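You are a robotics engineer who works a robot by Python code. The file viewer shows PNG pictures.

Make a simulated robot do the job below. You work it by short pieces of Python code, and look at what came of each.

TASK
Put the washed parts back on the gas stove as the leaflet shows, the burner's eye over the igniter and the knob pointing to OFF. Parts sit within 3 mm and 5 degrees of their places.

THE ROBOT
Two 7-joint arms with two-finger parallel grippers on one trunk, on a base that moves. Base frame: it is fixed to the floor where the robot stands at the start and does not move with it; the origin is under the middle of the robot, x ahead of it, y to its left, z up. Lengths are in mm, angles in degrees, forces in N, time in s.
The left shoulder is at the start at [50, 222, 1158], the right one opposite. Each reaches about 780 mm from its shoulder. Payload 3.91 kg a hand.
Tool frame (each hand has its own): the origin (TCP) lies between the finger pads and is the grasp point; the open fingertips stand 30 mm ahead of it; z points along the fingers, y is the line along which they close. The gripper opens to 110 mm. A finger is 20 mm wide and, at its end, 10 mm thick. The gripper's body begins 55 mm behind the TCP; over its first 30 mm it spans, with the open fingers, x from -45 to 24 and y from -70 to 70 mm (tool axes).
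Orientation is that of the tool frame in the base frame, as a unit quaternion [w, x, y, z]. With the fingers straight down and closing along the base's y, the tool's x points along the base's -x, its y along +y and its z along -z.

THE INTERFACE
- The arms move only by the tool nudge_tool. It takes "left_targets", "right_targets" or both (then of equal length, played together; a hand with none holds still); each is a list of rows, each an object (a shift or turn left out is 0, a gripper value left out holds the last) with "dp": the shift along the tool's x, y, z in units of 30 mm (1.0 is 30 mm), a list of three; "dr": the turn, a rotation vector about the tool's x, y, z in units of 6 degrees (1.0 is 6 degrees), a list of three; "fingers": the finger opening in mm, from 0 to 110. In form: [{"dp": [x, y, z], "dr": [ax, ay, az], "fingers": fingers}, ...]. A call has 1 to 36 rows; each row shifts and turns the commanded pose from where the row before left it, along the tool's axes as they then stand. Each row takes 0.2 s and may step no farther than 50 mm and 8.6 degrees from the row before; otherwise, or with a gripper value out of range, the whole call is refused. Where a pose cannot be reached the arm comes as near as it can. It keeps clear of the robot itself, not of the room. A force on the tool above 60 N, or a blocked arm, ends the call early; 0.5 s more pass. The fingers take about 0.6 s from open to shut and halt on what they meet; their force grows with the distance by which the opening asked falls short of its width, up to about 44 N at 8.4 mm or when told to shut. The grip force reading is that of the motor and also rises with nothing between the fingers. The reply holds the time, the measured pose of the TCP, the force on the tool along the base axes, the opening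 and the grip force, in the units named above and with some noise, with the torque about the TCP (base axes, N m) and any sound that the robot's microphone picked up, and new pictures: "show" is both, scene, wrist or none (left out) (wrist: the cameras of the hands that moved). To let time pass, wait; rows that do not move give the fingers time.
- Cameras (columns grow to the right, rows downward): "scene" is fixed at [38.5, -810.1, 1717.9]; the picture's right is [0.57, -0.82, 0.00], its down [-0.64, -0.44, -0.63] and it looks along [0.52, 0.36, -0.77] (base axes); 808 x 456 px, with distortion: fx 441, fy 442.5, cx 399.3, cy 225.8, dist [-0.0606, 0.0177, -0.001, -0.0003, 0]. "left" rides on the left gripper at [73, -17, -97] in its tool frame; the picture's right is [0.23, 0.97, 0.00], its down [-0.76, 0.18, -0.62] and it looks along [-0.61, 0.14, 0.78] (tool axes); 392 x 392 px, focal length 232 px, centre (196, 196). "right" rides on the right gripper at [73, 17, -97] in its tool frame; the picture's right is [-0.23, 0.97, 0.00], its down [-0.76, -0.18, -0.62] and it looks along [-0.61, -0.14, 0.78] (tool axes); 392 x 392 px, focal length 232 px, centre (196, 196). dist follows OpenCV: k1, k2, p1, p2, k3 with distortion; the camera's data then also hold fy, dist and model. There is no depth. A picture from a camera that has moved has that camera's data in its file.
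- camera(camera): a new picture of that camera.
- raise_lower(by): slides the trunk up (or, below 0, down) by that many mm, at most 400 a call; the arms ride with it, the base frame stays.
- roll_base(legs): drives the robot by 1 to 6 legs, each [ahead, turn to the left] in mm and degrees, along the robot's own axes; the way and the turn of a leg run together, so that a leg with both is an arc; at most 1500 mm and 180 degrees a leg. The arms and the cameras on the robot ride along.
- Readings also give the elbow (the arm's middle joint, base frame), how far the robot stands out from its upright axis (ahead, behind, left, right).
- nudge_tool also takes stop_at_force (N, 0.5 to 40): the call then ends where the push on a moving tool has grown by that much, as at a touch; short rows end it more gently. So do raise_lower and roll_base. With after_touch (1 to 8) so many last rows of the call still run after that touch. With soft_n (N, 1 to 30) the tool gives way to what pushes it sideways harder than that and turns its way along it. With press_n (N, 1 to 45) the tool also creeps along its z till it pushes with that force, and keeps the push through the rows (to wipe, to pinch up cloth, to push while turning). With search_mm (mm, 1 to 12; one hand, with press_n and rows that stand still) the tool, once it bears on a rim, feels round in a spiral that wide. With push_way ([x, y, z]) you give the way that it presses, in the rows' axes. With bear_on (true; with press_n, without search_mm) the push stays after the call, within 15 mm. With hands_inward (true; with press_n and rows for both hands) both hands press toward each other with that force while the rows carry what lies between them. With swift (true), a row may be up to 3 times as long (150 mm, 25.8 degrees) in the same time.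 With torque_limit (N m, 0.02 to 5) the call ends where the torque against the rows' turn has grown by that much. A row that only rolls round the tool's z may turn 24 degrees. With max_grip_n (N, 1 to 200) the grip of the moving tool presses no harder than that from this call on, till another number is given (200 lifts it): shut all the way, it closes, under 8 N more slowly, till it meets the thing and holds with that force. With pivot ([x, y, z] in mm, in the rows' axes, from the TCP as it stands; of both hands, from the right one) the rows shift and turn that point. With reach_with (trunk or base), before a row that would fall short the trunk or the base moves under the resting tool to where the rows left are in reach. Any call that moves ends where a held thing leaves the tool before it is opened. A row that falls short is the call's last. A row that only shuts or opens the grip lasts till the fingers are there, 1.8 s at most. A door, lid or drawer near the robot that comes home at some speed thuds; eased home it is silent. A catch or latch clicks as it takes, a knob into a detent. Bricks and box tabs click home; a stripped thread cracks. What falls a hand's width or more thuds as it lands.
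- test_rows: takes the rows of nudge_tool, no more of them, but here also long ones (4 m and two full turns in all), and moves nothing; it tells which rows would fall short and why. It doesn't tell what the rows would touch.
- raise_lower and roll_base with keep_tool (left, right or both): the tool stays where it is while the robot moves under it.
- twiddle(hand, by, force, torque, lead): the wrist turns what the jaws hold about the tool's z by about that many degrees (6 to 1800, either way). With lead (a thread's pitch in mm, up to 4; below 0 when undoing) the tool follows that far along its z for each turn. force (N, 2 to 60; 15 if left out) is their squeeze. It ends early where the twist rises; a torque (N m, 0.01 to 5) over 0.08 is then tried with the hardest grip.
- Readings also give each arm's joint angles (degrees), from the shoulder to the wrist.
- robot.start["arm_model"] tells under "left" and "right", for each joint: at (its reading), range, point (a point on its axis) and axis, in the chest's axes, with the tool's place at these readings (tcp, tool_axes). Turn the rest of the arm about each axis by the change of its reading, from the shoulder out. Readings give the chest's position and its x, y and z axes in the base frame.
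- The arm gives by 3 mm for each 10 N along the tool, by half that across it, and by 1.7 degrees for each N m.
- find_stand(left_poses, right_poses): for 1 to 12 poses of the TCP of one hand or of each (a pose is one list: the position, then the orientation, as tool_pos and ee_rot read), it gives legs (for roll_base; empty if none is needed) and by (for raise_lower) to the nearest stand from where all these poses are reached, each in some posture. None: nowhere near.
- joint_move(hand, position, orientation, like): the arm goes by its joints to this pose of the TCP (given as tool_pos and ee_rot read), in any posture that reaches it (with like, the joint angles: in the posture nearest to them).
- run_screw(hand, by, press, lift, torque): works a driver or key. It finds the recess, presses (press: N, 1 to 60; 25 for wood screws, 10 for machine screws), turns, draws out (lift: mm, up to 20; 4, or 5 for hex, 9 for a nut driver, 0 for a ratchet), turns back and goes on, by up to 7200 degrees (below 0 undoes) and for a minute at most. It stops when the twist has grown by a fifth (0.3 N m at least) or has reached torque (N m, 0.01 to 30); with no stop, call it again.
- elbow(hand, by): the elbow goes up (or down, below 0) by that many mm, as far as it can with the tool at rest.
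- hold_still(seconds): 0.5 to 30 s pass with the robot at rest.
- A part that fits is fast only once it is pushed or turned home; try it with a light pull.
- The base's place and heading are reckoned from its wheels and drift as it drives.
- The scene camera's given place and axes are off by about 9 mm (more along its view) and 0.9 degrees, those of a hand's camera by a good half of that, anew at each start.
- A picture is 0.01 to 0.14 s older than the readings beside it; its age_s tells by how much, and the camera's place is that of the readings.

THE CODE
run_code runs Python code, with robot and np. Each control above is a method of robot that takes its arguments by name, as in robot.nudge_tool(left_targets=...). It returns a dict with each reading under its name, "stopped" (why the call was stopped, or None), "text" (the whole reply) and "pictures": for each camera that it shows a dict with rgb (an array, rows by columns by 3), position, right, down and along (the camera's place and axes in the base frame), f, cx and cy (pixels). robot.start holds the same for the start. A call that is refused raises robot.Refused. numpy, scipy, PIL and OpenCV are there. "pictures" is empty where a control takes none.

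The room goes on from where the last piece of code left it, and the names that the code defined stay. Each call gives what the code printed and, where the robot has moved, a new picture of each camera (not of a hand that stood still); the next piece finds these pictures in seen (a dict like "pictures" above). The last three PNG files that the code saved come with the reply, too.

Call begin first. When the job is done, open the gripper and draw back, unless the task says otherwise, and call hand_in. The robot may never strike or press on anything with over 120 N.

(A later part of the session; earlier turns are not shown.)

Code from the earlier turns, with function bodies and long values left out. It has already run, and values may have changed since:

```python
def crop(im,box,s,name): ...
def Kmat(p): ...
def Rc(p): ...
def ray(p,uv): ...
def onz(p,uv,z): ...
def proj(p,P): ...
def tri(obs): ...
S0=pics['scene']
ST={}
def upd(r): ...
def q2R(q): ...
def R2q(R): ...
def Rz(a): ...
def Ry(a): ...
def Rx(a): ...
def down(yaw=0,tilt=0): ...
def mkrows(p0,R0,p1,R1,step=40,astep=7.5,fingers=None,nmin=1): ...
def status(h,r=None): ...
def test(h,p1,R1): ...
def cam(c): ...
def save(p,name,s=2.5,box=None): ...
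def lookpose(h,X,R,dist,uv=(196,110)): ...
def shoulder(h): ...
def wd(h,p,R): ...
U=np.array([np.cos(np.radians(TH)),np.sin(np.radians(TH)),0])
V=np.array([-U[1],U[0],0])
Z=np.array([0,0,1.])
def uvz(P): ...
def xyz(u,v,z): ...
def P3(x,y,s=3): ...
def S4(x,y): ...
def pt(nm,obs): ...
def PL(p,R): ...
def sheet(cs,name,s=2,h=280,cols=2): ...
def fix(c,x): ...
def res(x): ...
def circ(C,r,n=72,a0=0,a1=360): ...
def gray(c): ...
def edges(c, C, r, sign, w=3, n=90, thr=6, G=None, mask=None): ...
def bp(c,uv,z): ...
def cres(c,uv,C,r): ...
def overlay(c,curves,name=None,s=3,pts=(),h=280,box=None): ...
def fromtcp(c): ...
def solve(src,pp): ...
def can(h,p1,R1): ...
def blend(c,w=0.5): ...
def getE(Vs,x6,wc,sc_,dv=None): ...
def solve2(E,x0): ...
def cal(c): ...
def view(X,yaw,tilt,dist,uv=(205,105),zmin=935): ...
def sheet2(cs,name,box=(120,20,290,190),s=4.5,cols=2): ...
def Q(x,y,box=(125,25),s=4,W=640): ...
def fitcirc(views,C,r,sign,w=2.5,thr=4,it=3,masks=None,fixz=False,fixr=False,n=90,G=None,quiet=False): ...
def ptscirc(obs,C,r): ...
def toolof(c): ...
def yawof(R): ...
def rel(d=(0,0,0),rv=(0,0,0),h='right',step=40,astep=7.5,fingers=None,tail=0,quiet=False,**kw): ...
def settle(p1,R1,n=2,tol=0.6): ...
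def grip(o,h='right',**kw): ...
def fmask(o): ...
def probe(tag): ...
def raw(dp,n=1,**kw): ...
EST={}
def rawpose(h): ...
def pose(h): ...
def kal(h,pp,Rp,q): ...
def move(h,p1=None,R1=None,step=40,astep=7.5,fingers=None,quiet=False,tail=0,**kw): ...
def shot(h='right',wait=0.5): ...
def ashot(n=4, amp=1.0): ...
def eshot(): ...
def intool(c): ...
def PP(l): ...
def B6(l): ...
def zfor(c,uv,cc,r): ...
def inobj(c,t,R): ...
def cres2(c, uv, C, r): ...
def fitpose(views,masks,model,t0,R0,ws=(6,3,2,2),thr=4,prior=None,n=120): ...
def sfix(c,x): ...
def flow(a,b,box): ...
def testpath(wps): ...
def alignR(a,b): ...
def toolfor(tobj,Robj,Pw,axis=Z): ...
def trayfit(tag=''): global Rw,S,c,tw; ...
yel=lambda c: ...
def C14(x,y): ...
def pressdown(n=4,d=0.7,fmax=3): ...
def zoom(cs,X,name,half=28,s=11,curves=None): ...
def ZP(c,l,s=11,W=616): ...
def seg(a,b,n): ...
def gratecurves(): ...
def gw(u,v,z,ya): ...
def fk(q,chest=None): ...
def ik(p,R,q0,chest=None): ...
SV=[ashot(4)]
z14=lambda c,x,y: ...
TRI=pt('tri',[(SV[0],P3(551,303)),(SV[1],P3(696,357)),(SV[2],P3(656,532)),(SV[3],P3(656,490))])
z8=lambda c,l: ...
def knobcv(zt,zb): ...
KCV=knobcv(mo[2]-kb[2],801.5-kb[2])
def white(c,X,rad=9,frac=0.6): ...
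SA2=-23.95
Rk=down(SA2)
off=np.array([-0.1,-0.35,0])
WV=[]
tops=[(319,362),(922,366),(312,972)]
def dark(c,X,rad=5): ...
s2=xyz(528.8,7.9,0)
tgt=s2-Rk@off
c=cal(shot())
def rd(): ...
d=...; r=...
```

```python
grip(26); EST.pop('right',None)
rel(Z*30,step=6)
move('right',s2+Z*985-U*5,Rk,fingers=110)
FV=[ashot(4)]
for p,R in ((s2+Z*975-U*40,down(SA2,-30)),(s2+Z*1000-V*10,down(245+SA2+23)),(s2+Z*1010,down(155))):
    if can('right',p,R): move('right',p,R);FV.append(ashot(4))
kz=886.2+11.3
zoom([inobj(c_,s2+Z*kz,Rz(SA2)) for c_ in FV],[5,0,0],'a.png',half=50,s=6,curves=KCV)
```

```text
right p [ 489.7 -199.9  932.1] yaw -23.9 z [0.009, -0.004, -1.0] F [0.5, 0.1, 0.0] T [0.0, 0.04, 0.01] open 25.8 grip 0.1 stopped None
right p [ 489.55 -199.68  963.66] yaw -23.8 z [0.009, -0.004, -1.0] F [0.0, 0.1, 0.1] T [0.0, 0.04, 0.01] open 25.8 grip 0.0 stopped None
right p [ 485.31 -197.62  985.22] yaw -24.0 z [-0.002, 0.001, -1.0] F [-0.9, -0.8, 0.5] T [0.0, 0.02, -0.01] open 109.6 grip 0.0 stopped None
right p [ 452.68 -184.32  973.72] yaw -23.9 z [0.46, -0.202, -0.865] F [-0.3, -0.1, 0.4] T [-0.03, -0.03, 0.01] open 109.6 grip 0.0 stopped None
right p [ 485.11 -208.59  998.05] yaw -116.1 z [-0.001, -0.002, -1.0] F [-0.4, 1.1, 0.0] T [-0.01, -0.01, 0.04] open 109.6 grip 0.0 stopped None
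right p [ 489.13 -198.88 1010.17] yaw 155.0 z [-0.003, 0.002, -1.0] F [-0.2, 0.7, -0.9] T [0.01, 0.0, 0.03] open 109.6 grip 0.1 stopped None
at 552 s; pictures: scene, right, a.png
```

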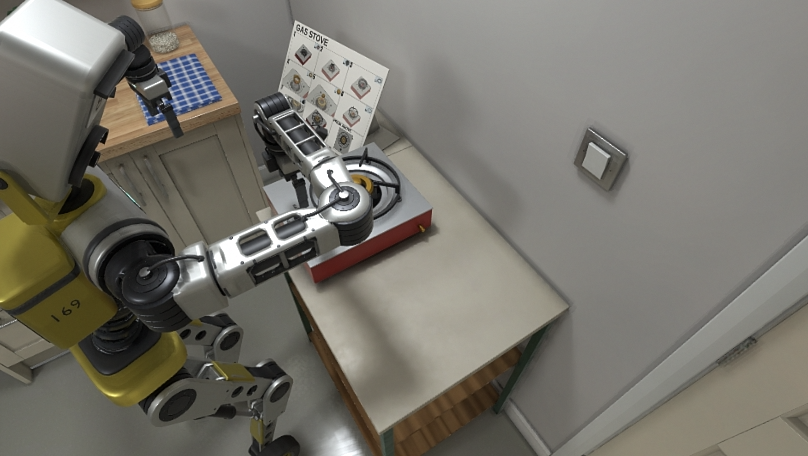

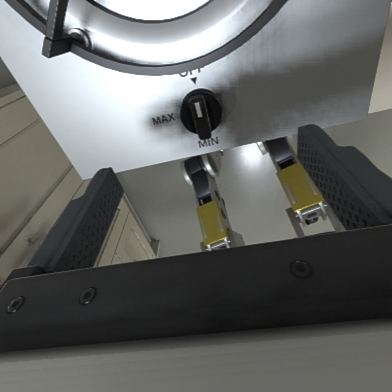

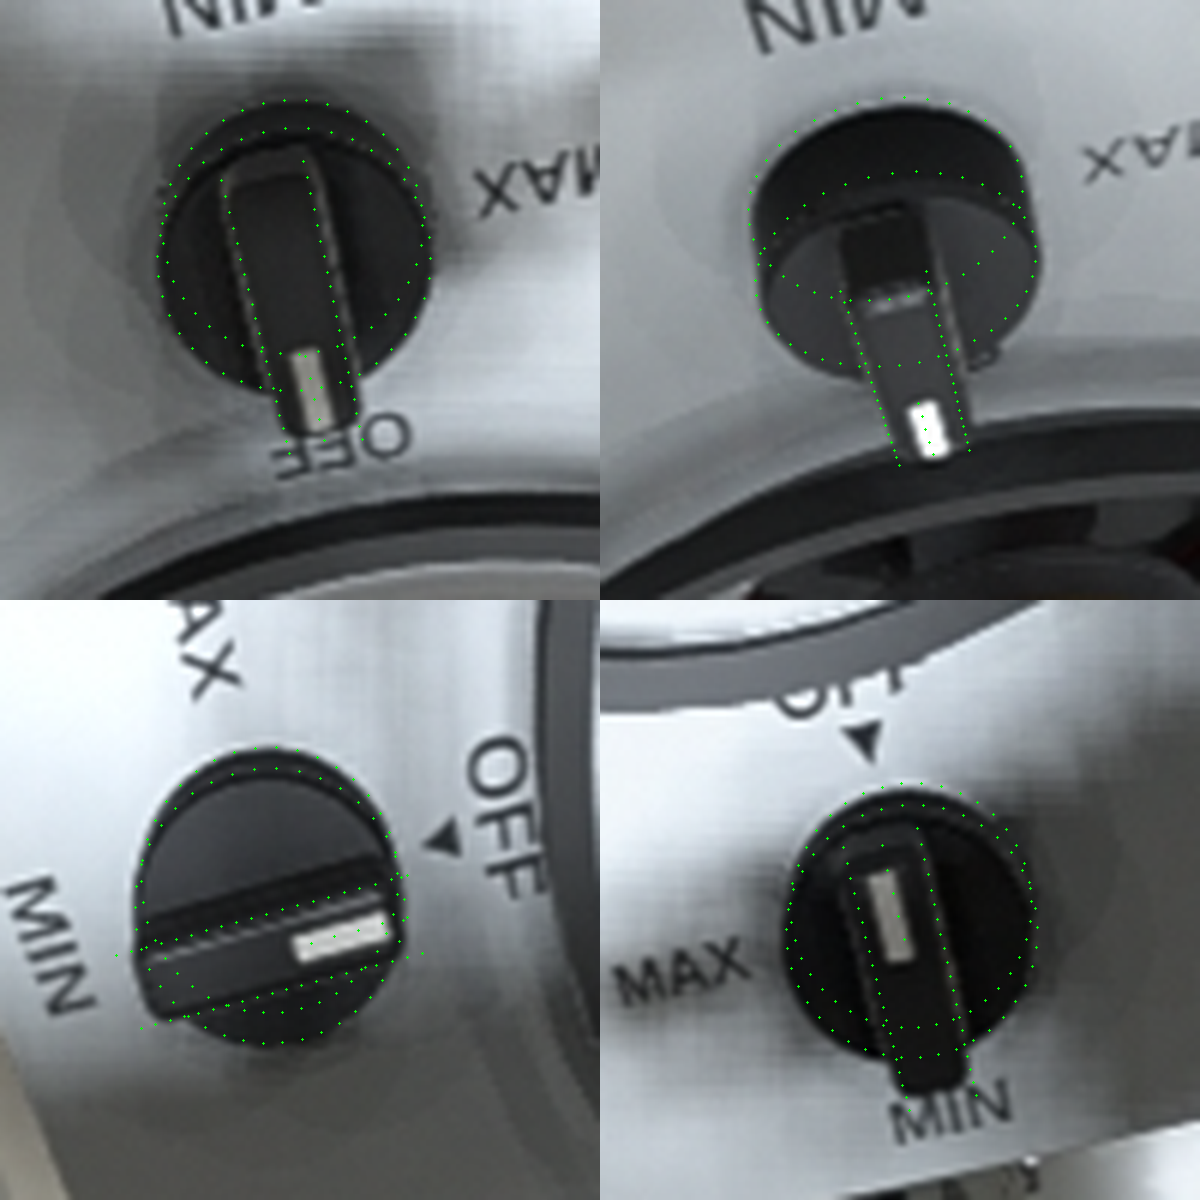

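```python
for c_ in FV:
    q=np.round(proj(c_,s2+Z*kz+Rz(SA2)@[5,0,0])[0]).astype(int); c_['box']=(q[0]-50,q[1]-50,q[0]+50,q[1]+50)
z6=lambda c,q:ZP(c,[q],s=6,W=600)[0]
fo=pt('mark outer',[(c_,z6(c_,q)) for c_,q in zip(FV,[(318,431),(935,458),(388,926),(881,870)])])
fi=pt('mark inner',[(c_,z6(c_,q)) for c_,q in zip(FV,[(304,350),(921,404),(295,951),(902,962)])])
print('pointer',np.degrees(np.arctan2(*(fo-fi)[1::-1])),'wanted',SA2,'knob bottom',fo[2]-(829.35-801.8))
C2=xyz(682.8,5.3,0)
QV=[]
for p,R in ((C2+Z*1090-U*5,down(155)),(C2+Z*1080-U*10,down(245)),(C2+xyz(-20,-150,985),down(70,-50))):
    if can('right',p,R): move('right',p,R);QV.append(ashot(2));print(ST['right_joint angles'])
sheet(QV[:2],'a.png',3,cols=1); save(QV[-1],'b.png',5,(70,20,340,200))
```

```text
mark outer [ 504.12 -205.42  915.72] [544.31   7.89 915.72] [0.8, 0.2, 0.0, 0.6]
mark inner [ 493.13 -200.3   915.62] [532.19   8.3  915.62] [0.4, 0.4, 0.3, 0.4]
pointer -24.973067587456367 wanted -23.95 knob bottom 888.1713670717111
right p [ 624.8 -263.1 1092.3] yaw 154.9 z [-0.003, 0.005, -1.0] F [0.8, -0.2, 0.1] T [0.02, -0.01, 0.03] open 109.6 grip 0.1 stopped None
[100.4, 14.4, -82.8, 58.5, -86.7, 103.6, 63.4]
right p [ 622.85 -258.   1080.26] yaw -115.0 z [0.001, 0.005, -1.0] F [-1.0, -0.6, 0.3] T [0.0, -0.04, -0.03] open 109.6 grip 0.0 stopped None
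[98.7, 14.8, -81.8, 60.1, -87.6, 103.1, -25.5]
right p [ 552.14 -391.62  985.49] yaw 69.7 z [0.265, 0.717, -0.644] F [-0.7, -0.4, 0.2] T [0.01, 0.0, -0.01] open 109.6 grip 0.0 stopped None
[72.9, 63.9, -75.8, 90.7, -54.6, 60.2, 117.0]
at 565 s; pictures: scene, right, a.png, b.png
```

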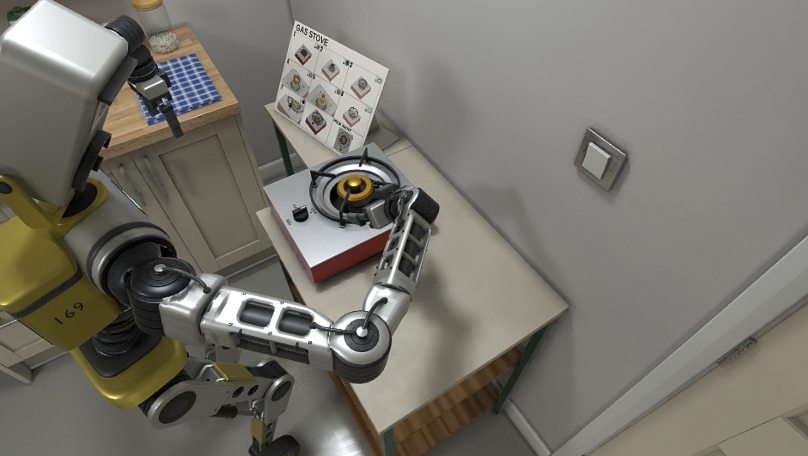

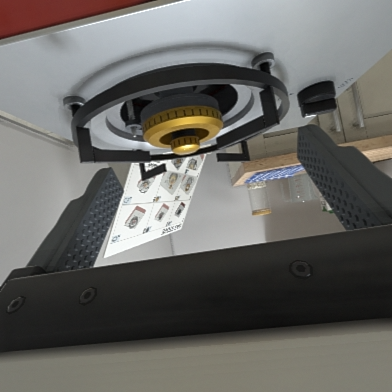

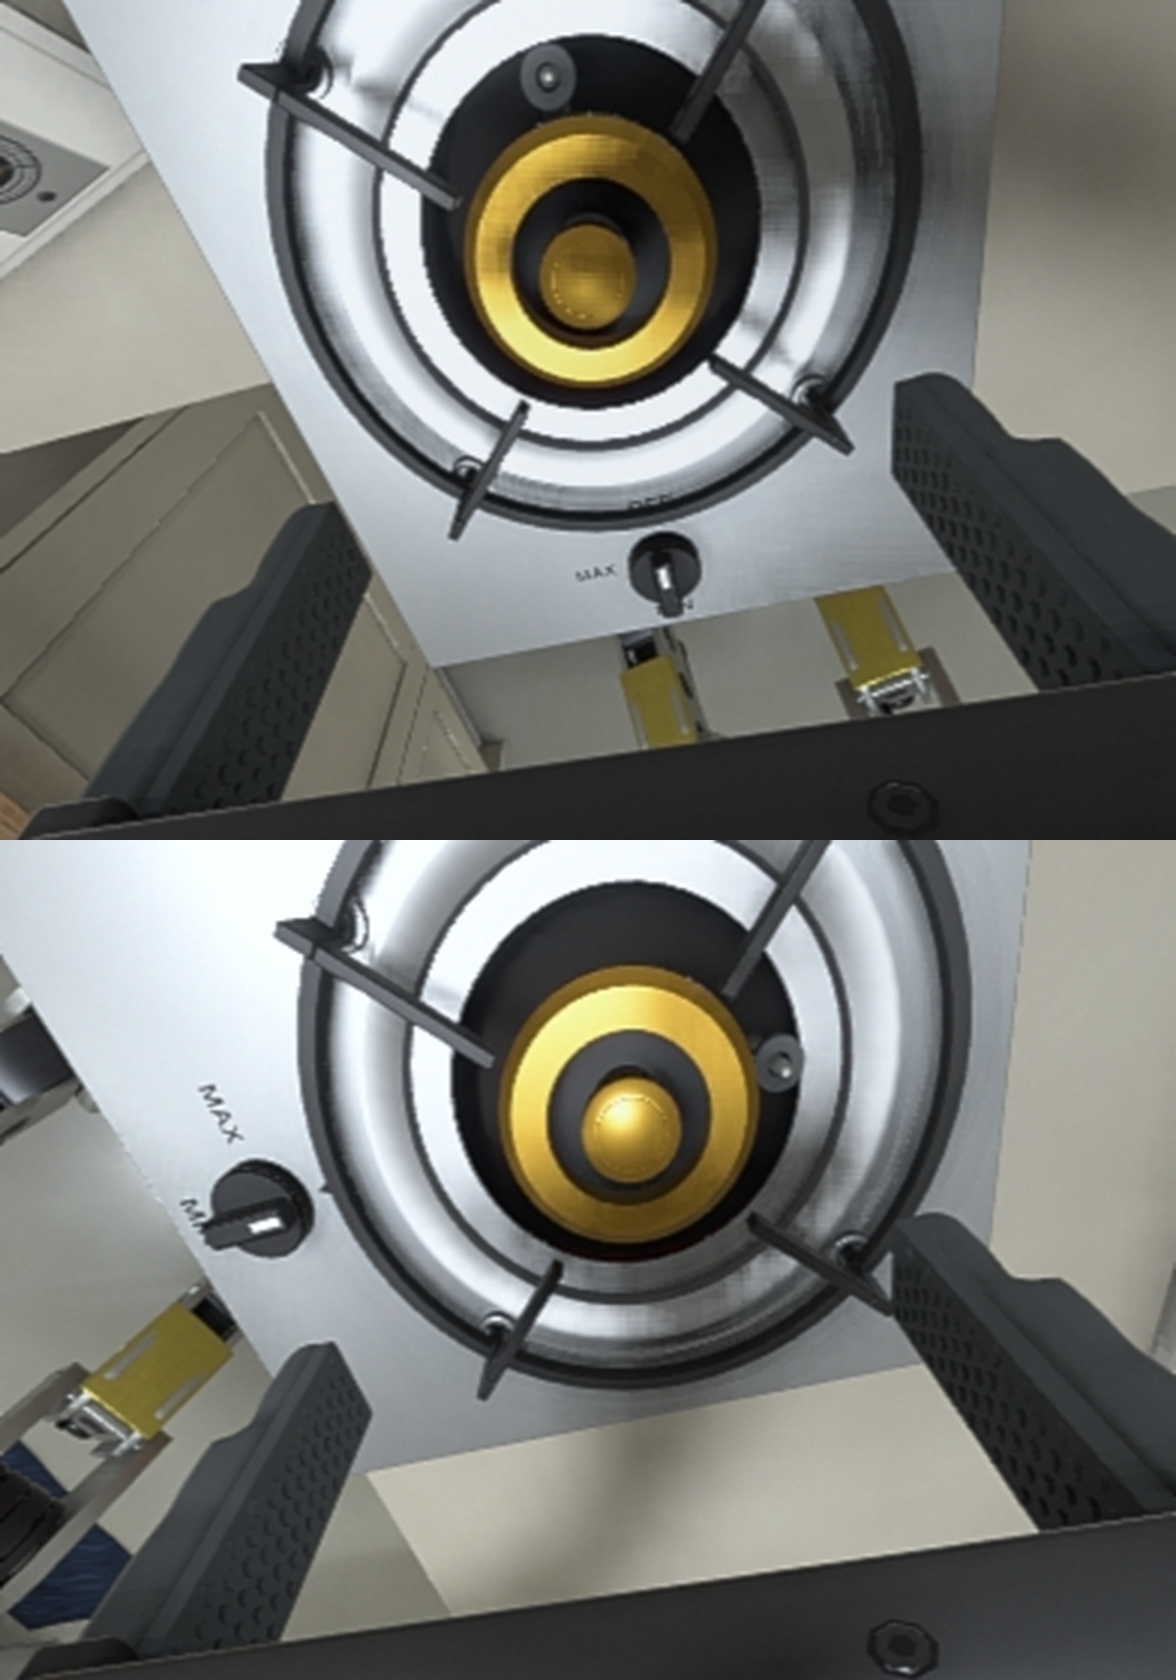

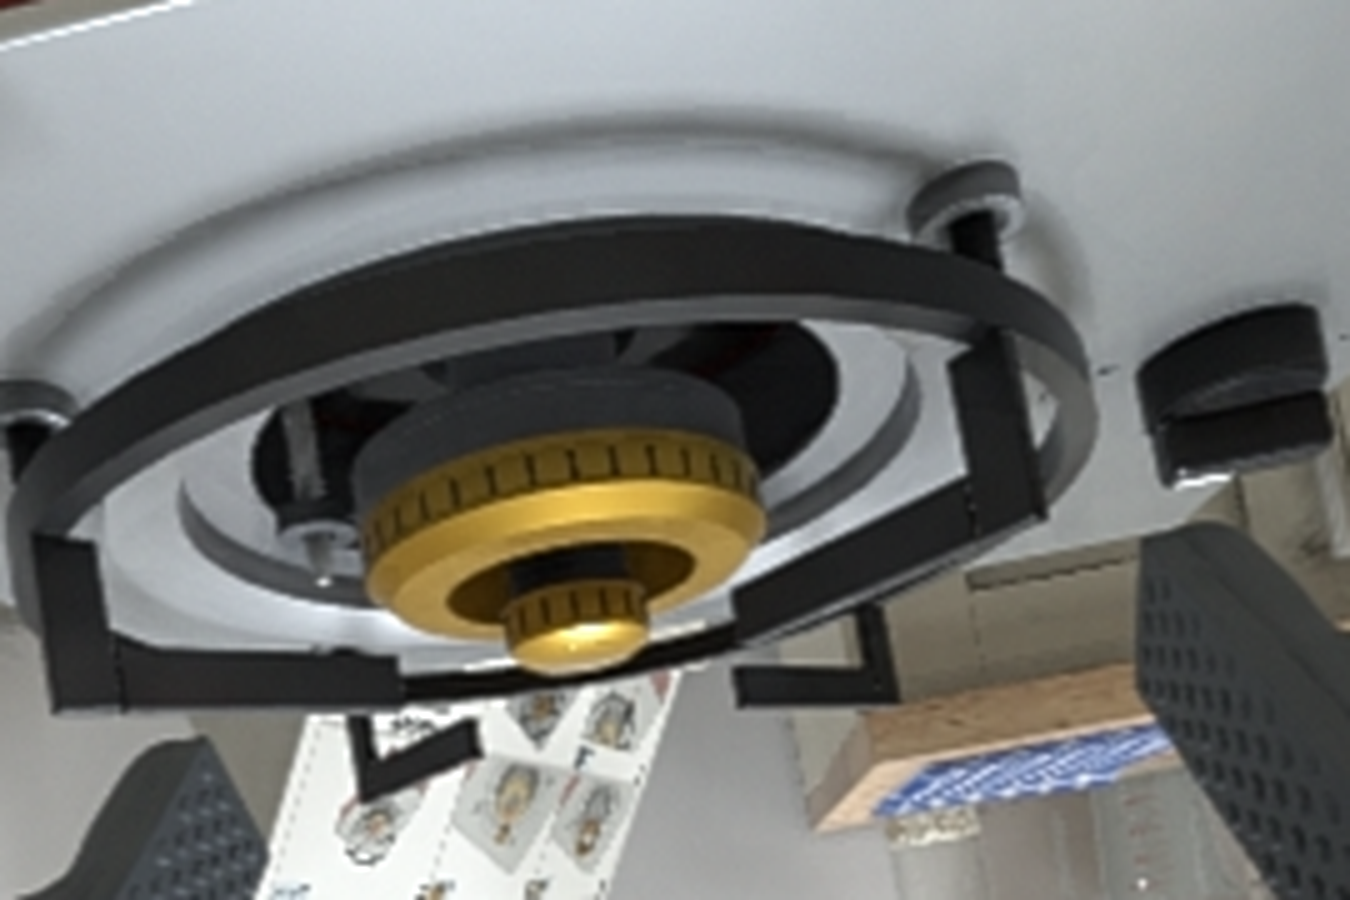

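```python
for c_ in QV[:2]:
    print('--')
    for nm,z,r_,sg,G in (('tray hole',878,68.4,1,None),('ring',910.5,29.5,1,yel),('cap',924.5,16.8,-1,yel),('support',908.3,115.8,1,None)):
        print(nm,end=' ');fitcirc([c_],C2+Z*z,r_,sg,fixz=True,G=G,w=3)
p,R=pose('right')
W_=[(xyz(640,-250,1060),down(90,-25)),(xyz(520,-400,1090),down(100))]
testpath(W_)
for p,R in W_: move('right',p,R,fingers=110)
r=upd(robot.hold_still(seconds=2))
S=cam('scene');save(S,'a.png',5,(250,100,470,300))
print(np.round(flow(S0,S,(275,25,390,135)),2),np.round(flow(S0,S,(290,225,420,290)),2))
```

```text
--
tray hole circle [681.82   6.14 878.  ] r 68.15 n [88] med res 0.10
ring circle [682.38   5.96 910.5 ] r 29.16 n [90] med res 0.09
cap circle [682.83   6.91 924.5 ] r 16.96 n [90] med res 0.08
support circle [682.     5.19 908.3 ] r 116.66 n [62] med res 0.07
--
tray hole circle [683.11   5.71 878.  ] r 68.28 n [88] med res 0.06
ring circle [683.36   5.44 910.5 ] r 29.33 n [90] med res 0.13
cap circle [683.88   6.35 924.5 ] r 16.91 n [90] med res 0.04
support circle [683.42   4.46 908.3 ] r 116.75 n [58] med res 0.07
9 every row is in reach
right p [ 490.46 -482.58 1059.29] yaw 89.9 z [0.001, 0.421, -0.907] F [0.0, 0.0, -0.3] T [-0.02, -0.03, -0.02] open 109.6 grip 0.1 stopped None
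right p [ 322.74 -572.08 1090.09] yaw 100.0 z [0.002, 0.003, -1.0] F [-0.6, 0.2, 0.3] T [-0.01, 0.01, -0.02] open 109.6 grip 0.0 stopped None
[-0.01 -0.  ] [-0.1  -0.02]
at 570 s; pictures: scene, right, a.png
```

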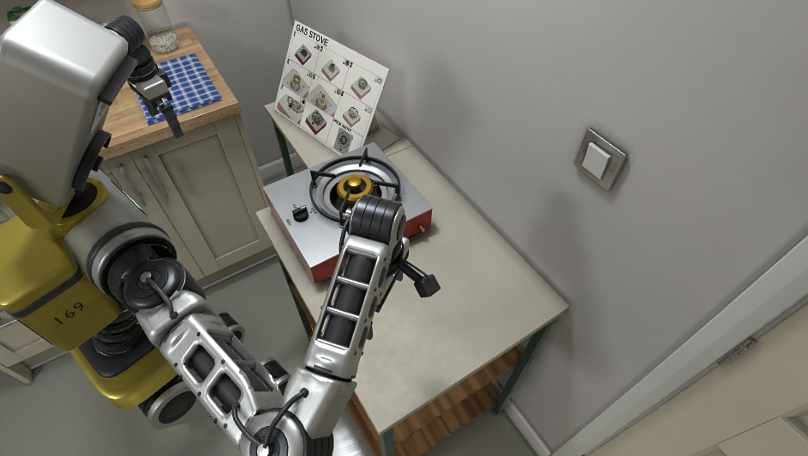

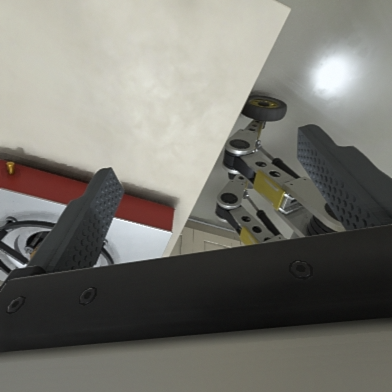

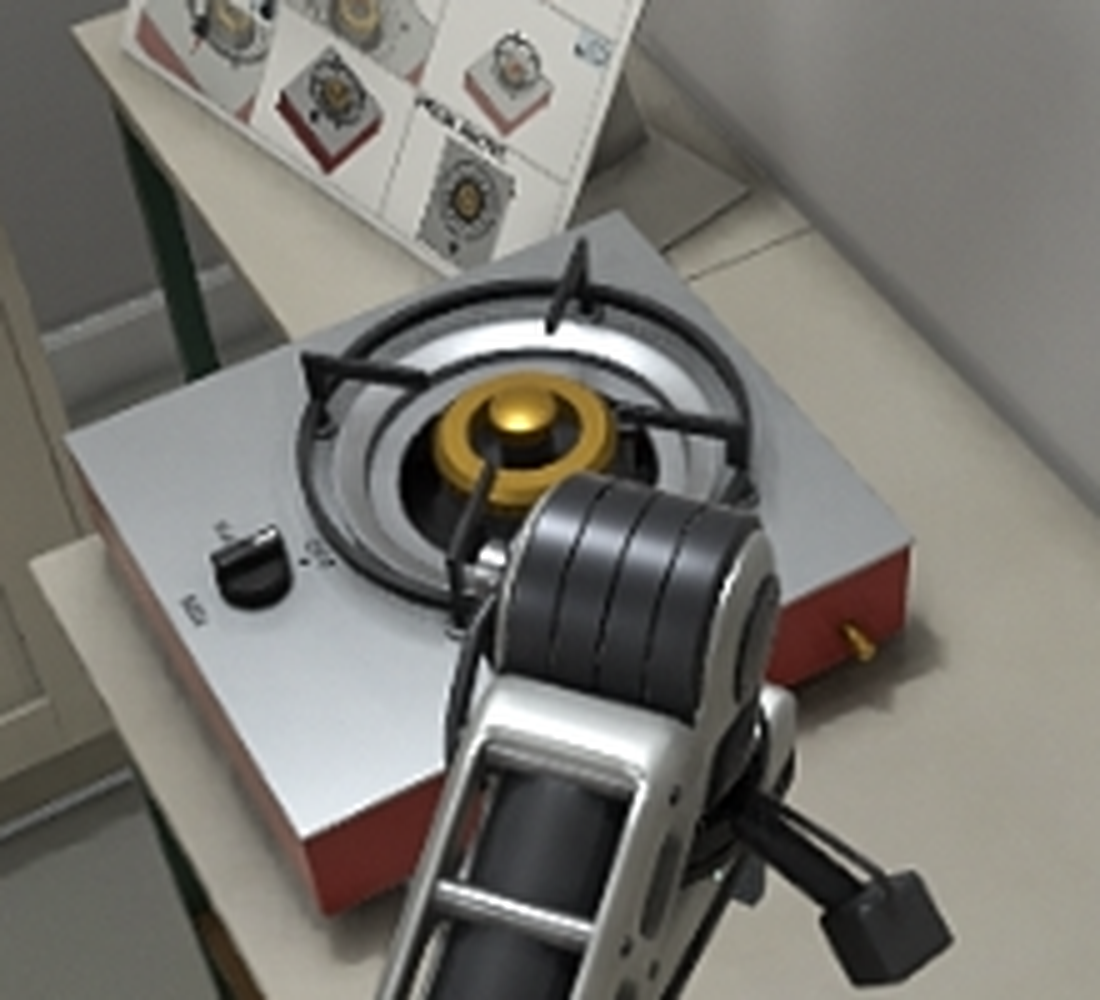

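Request:
hand_in()

```text
Handed in.
```

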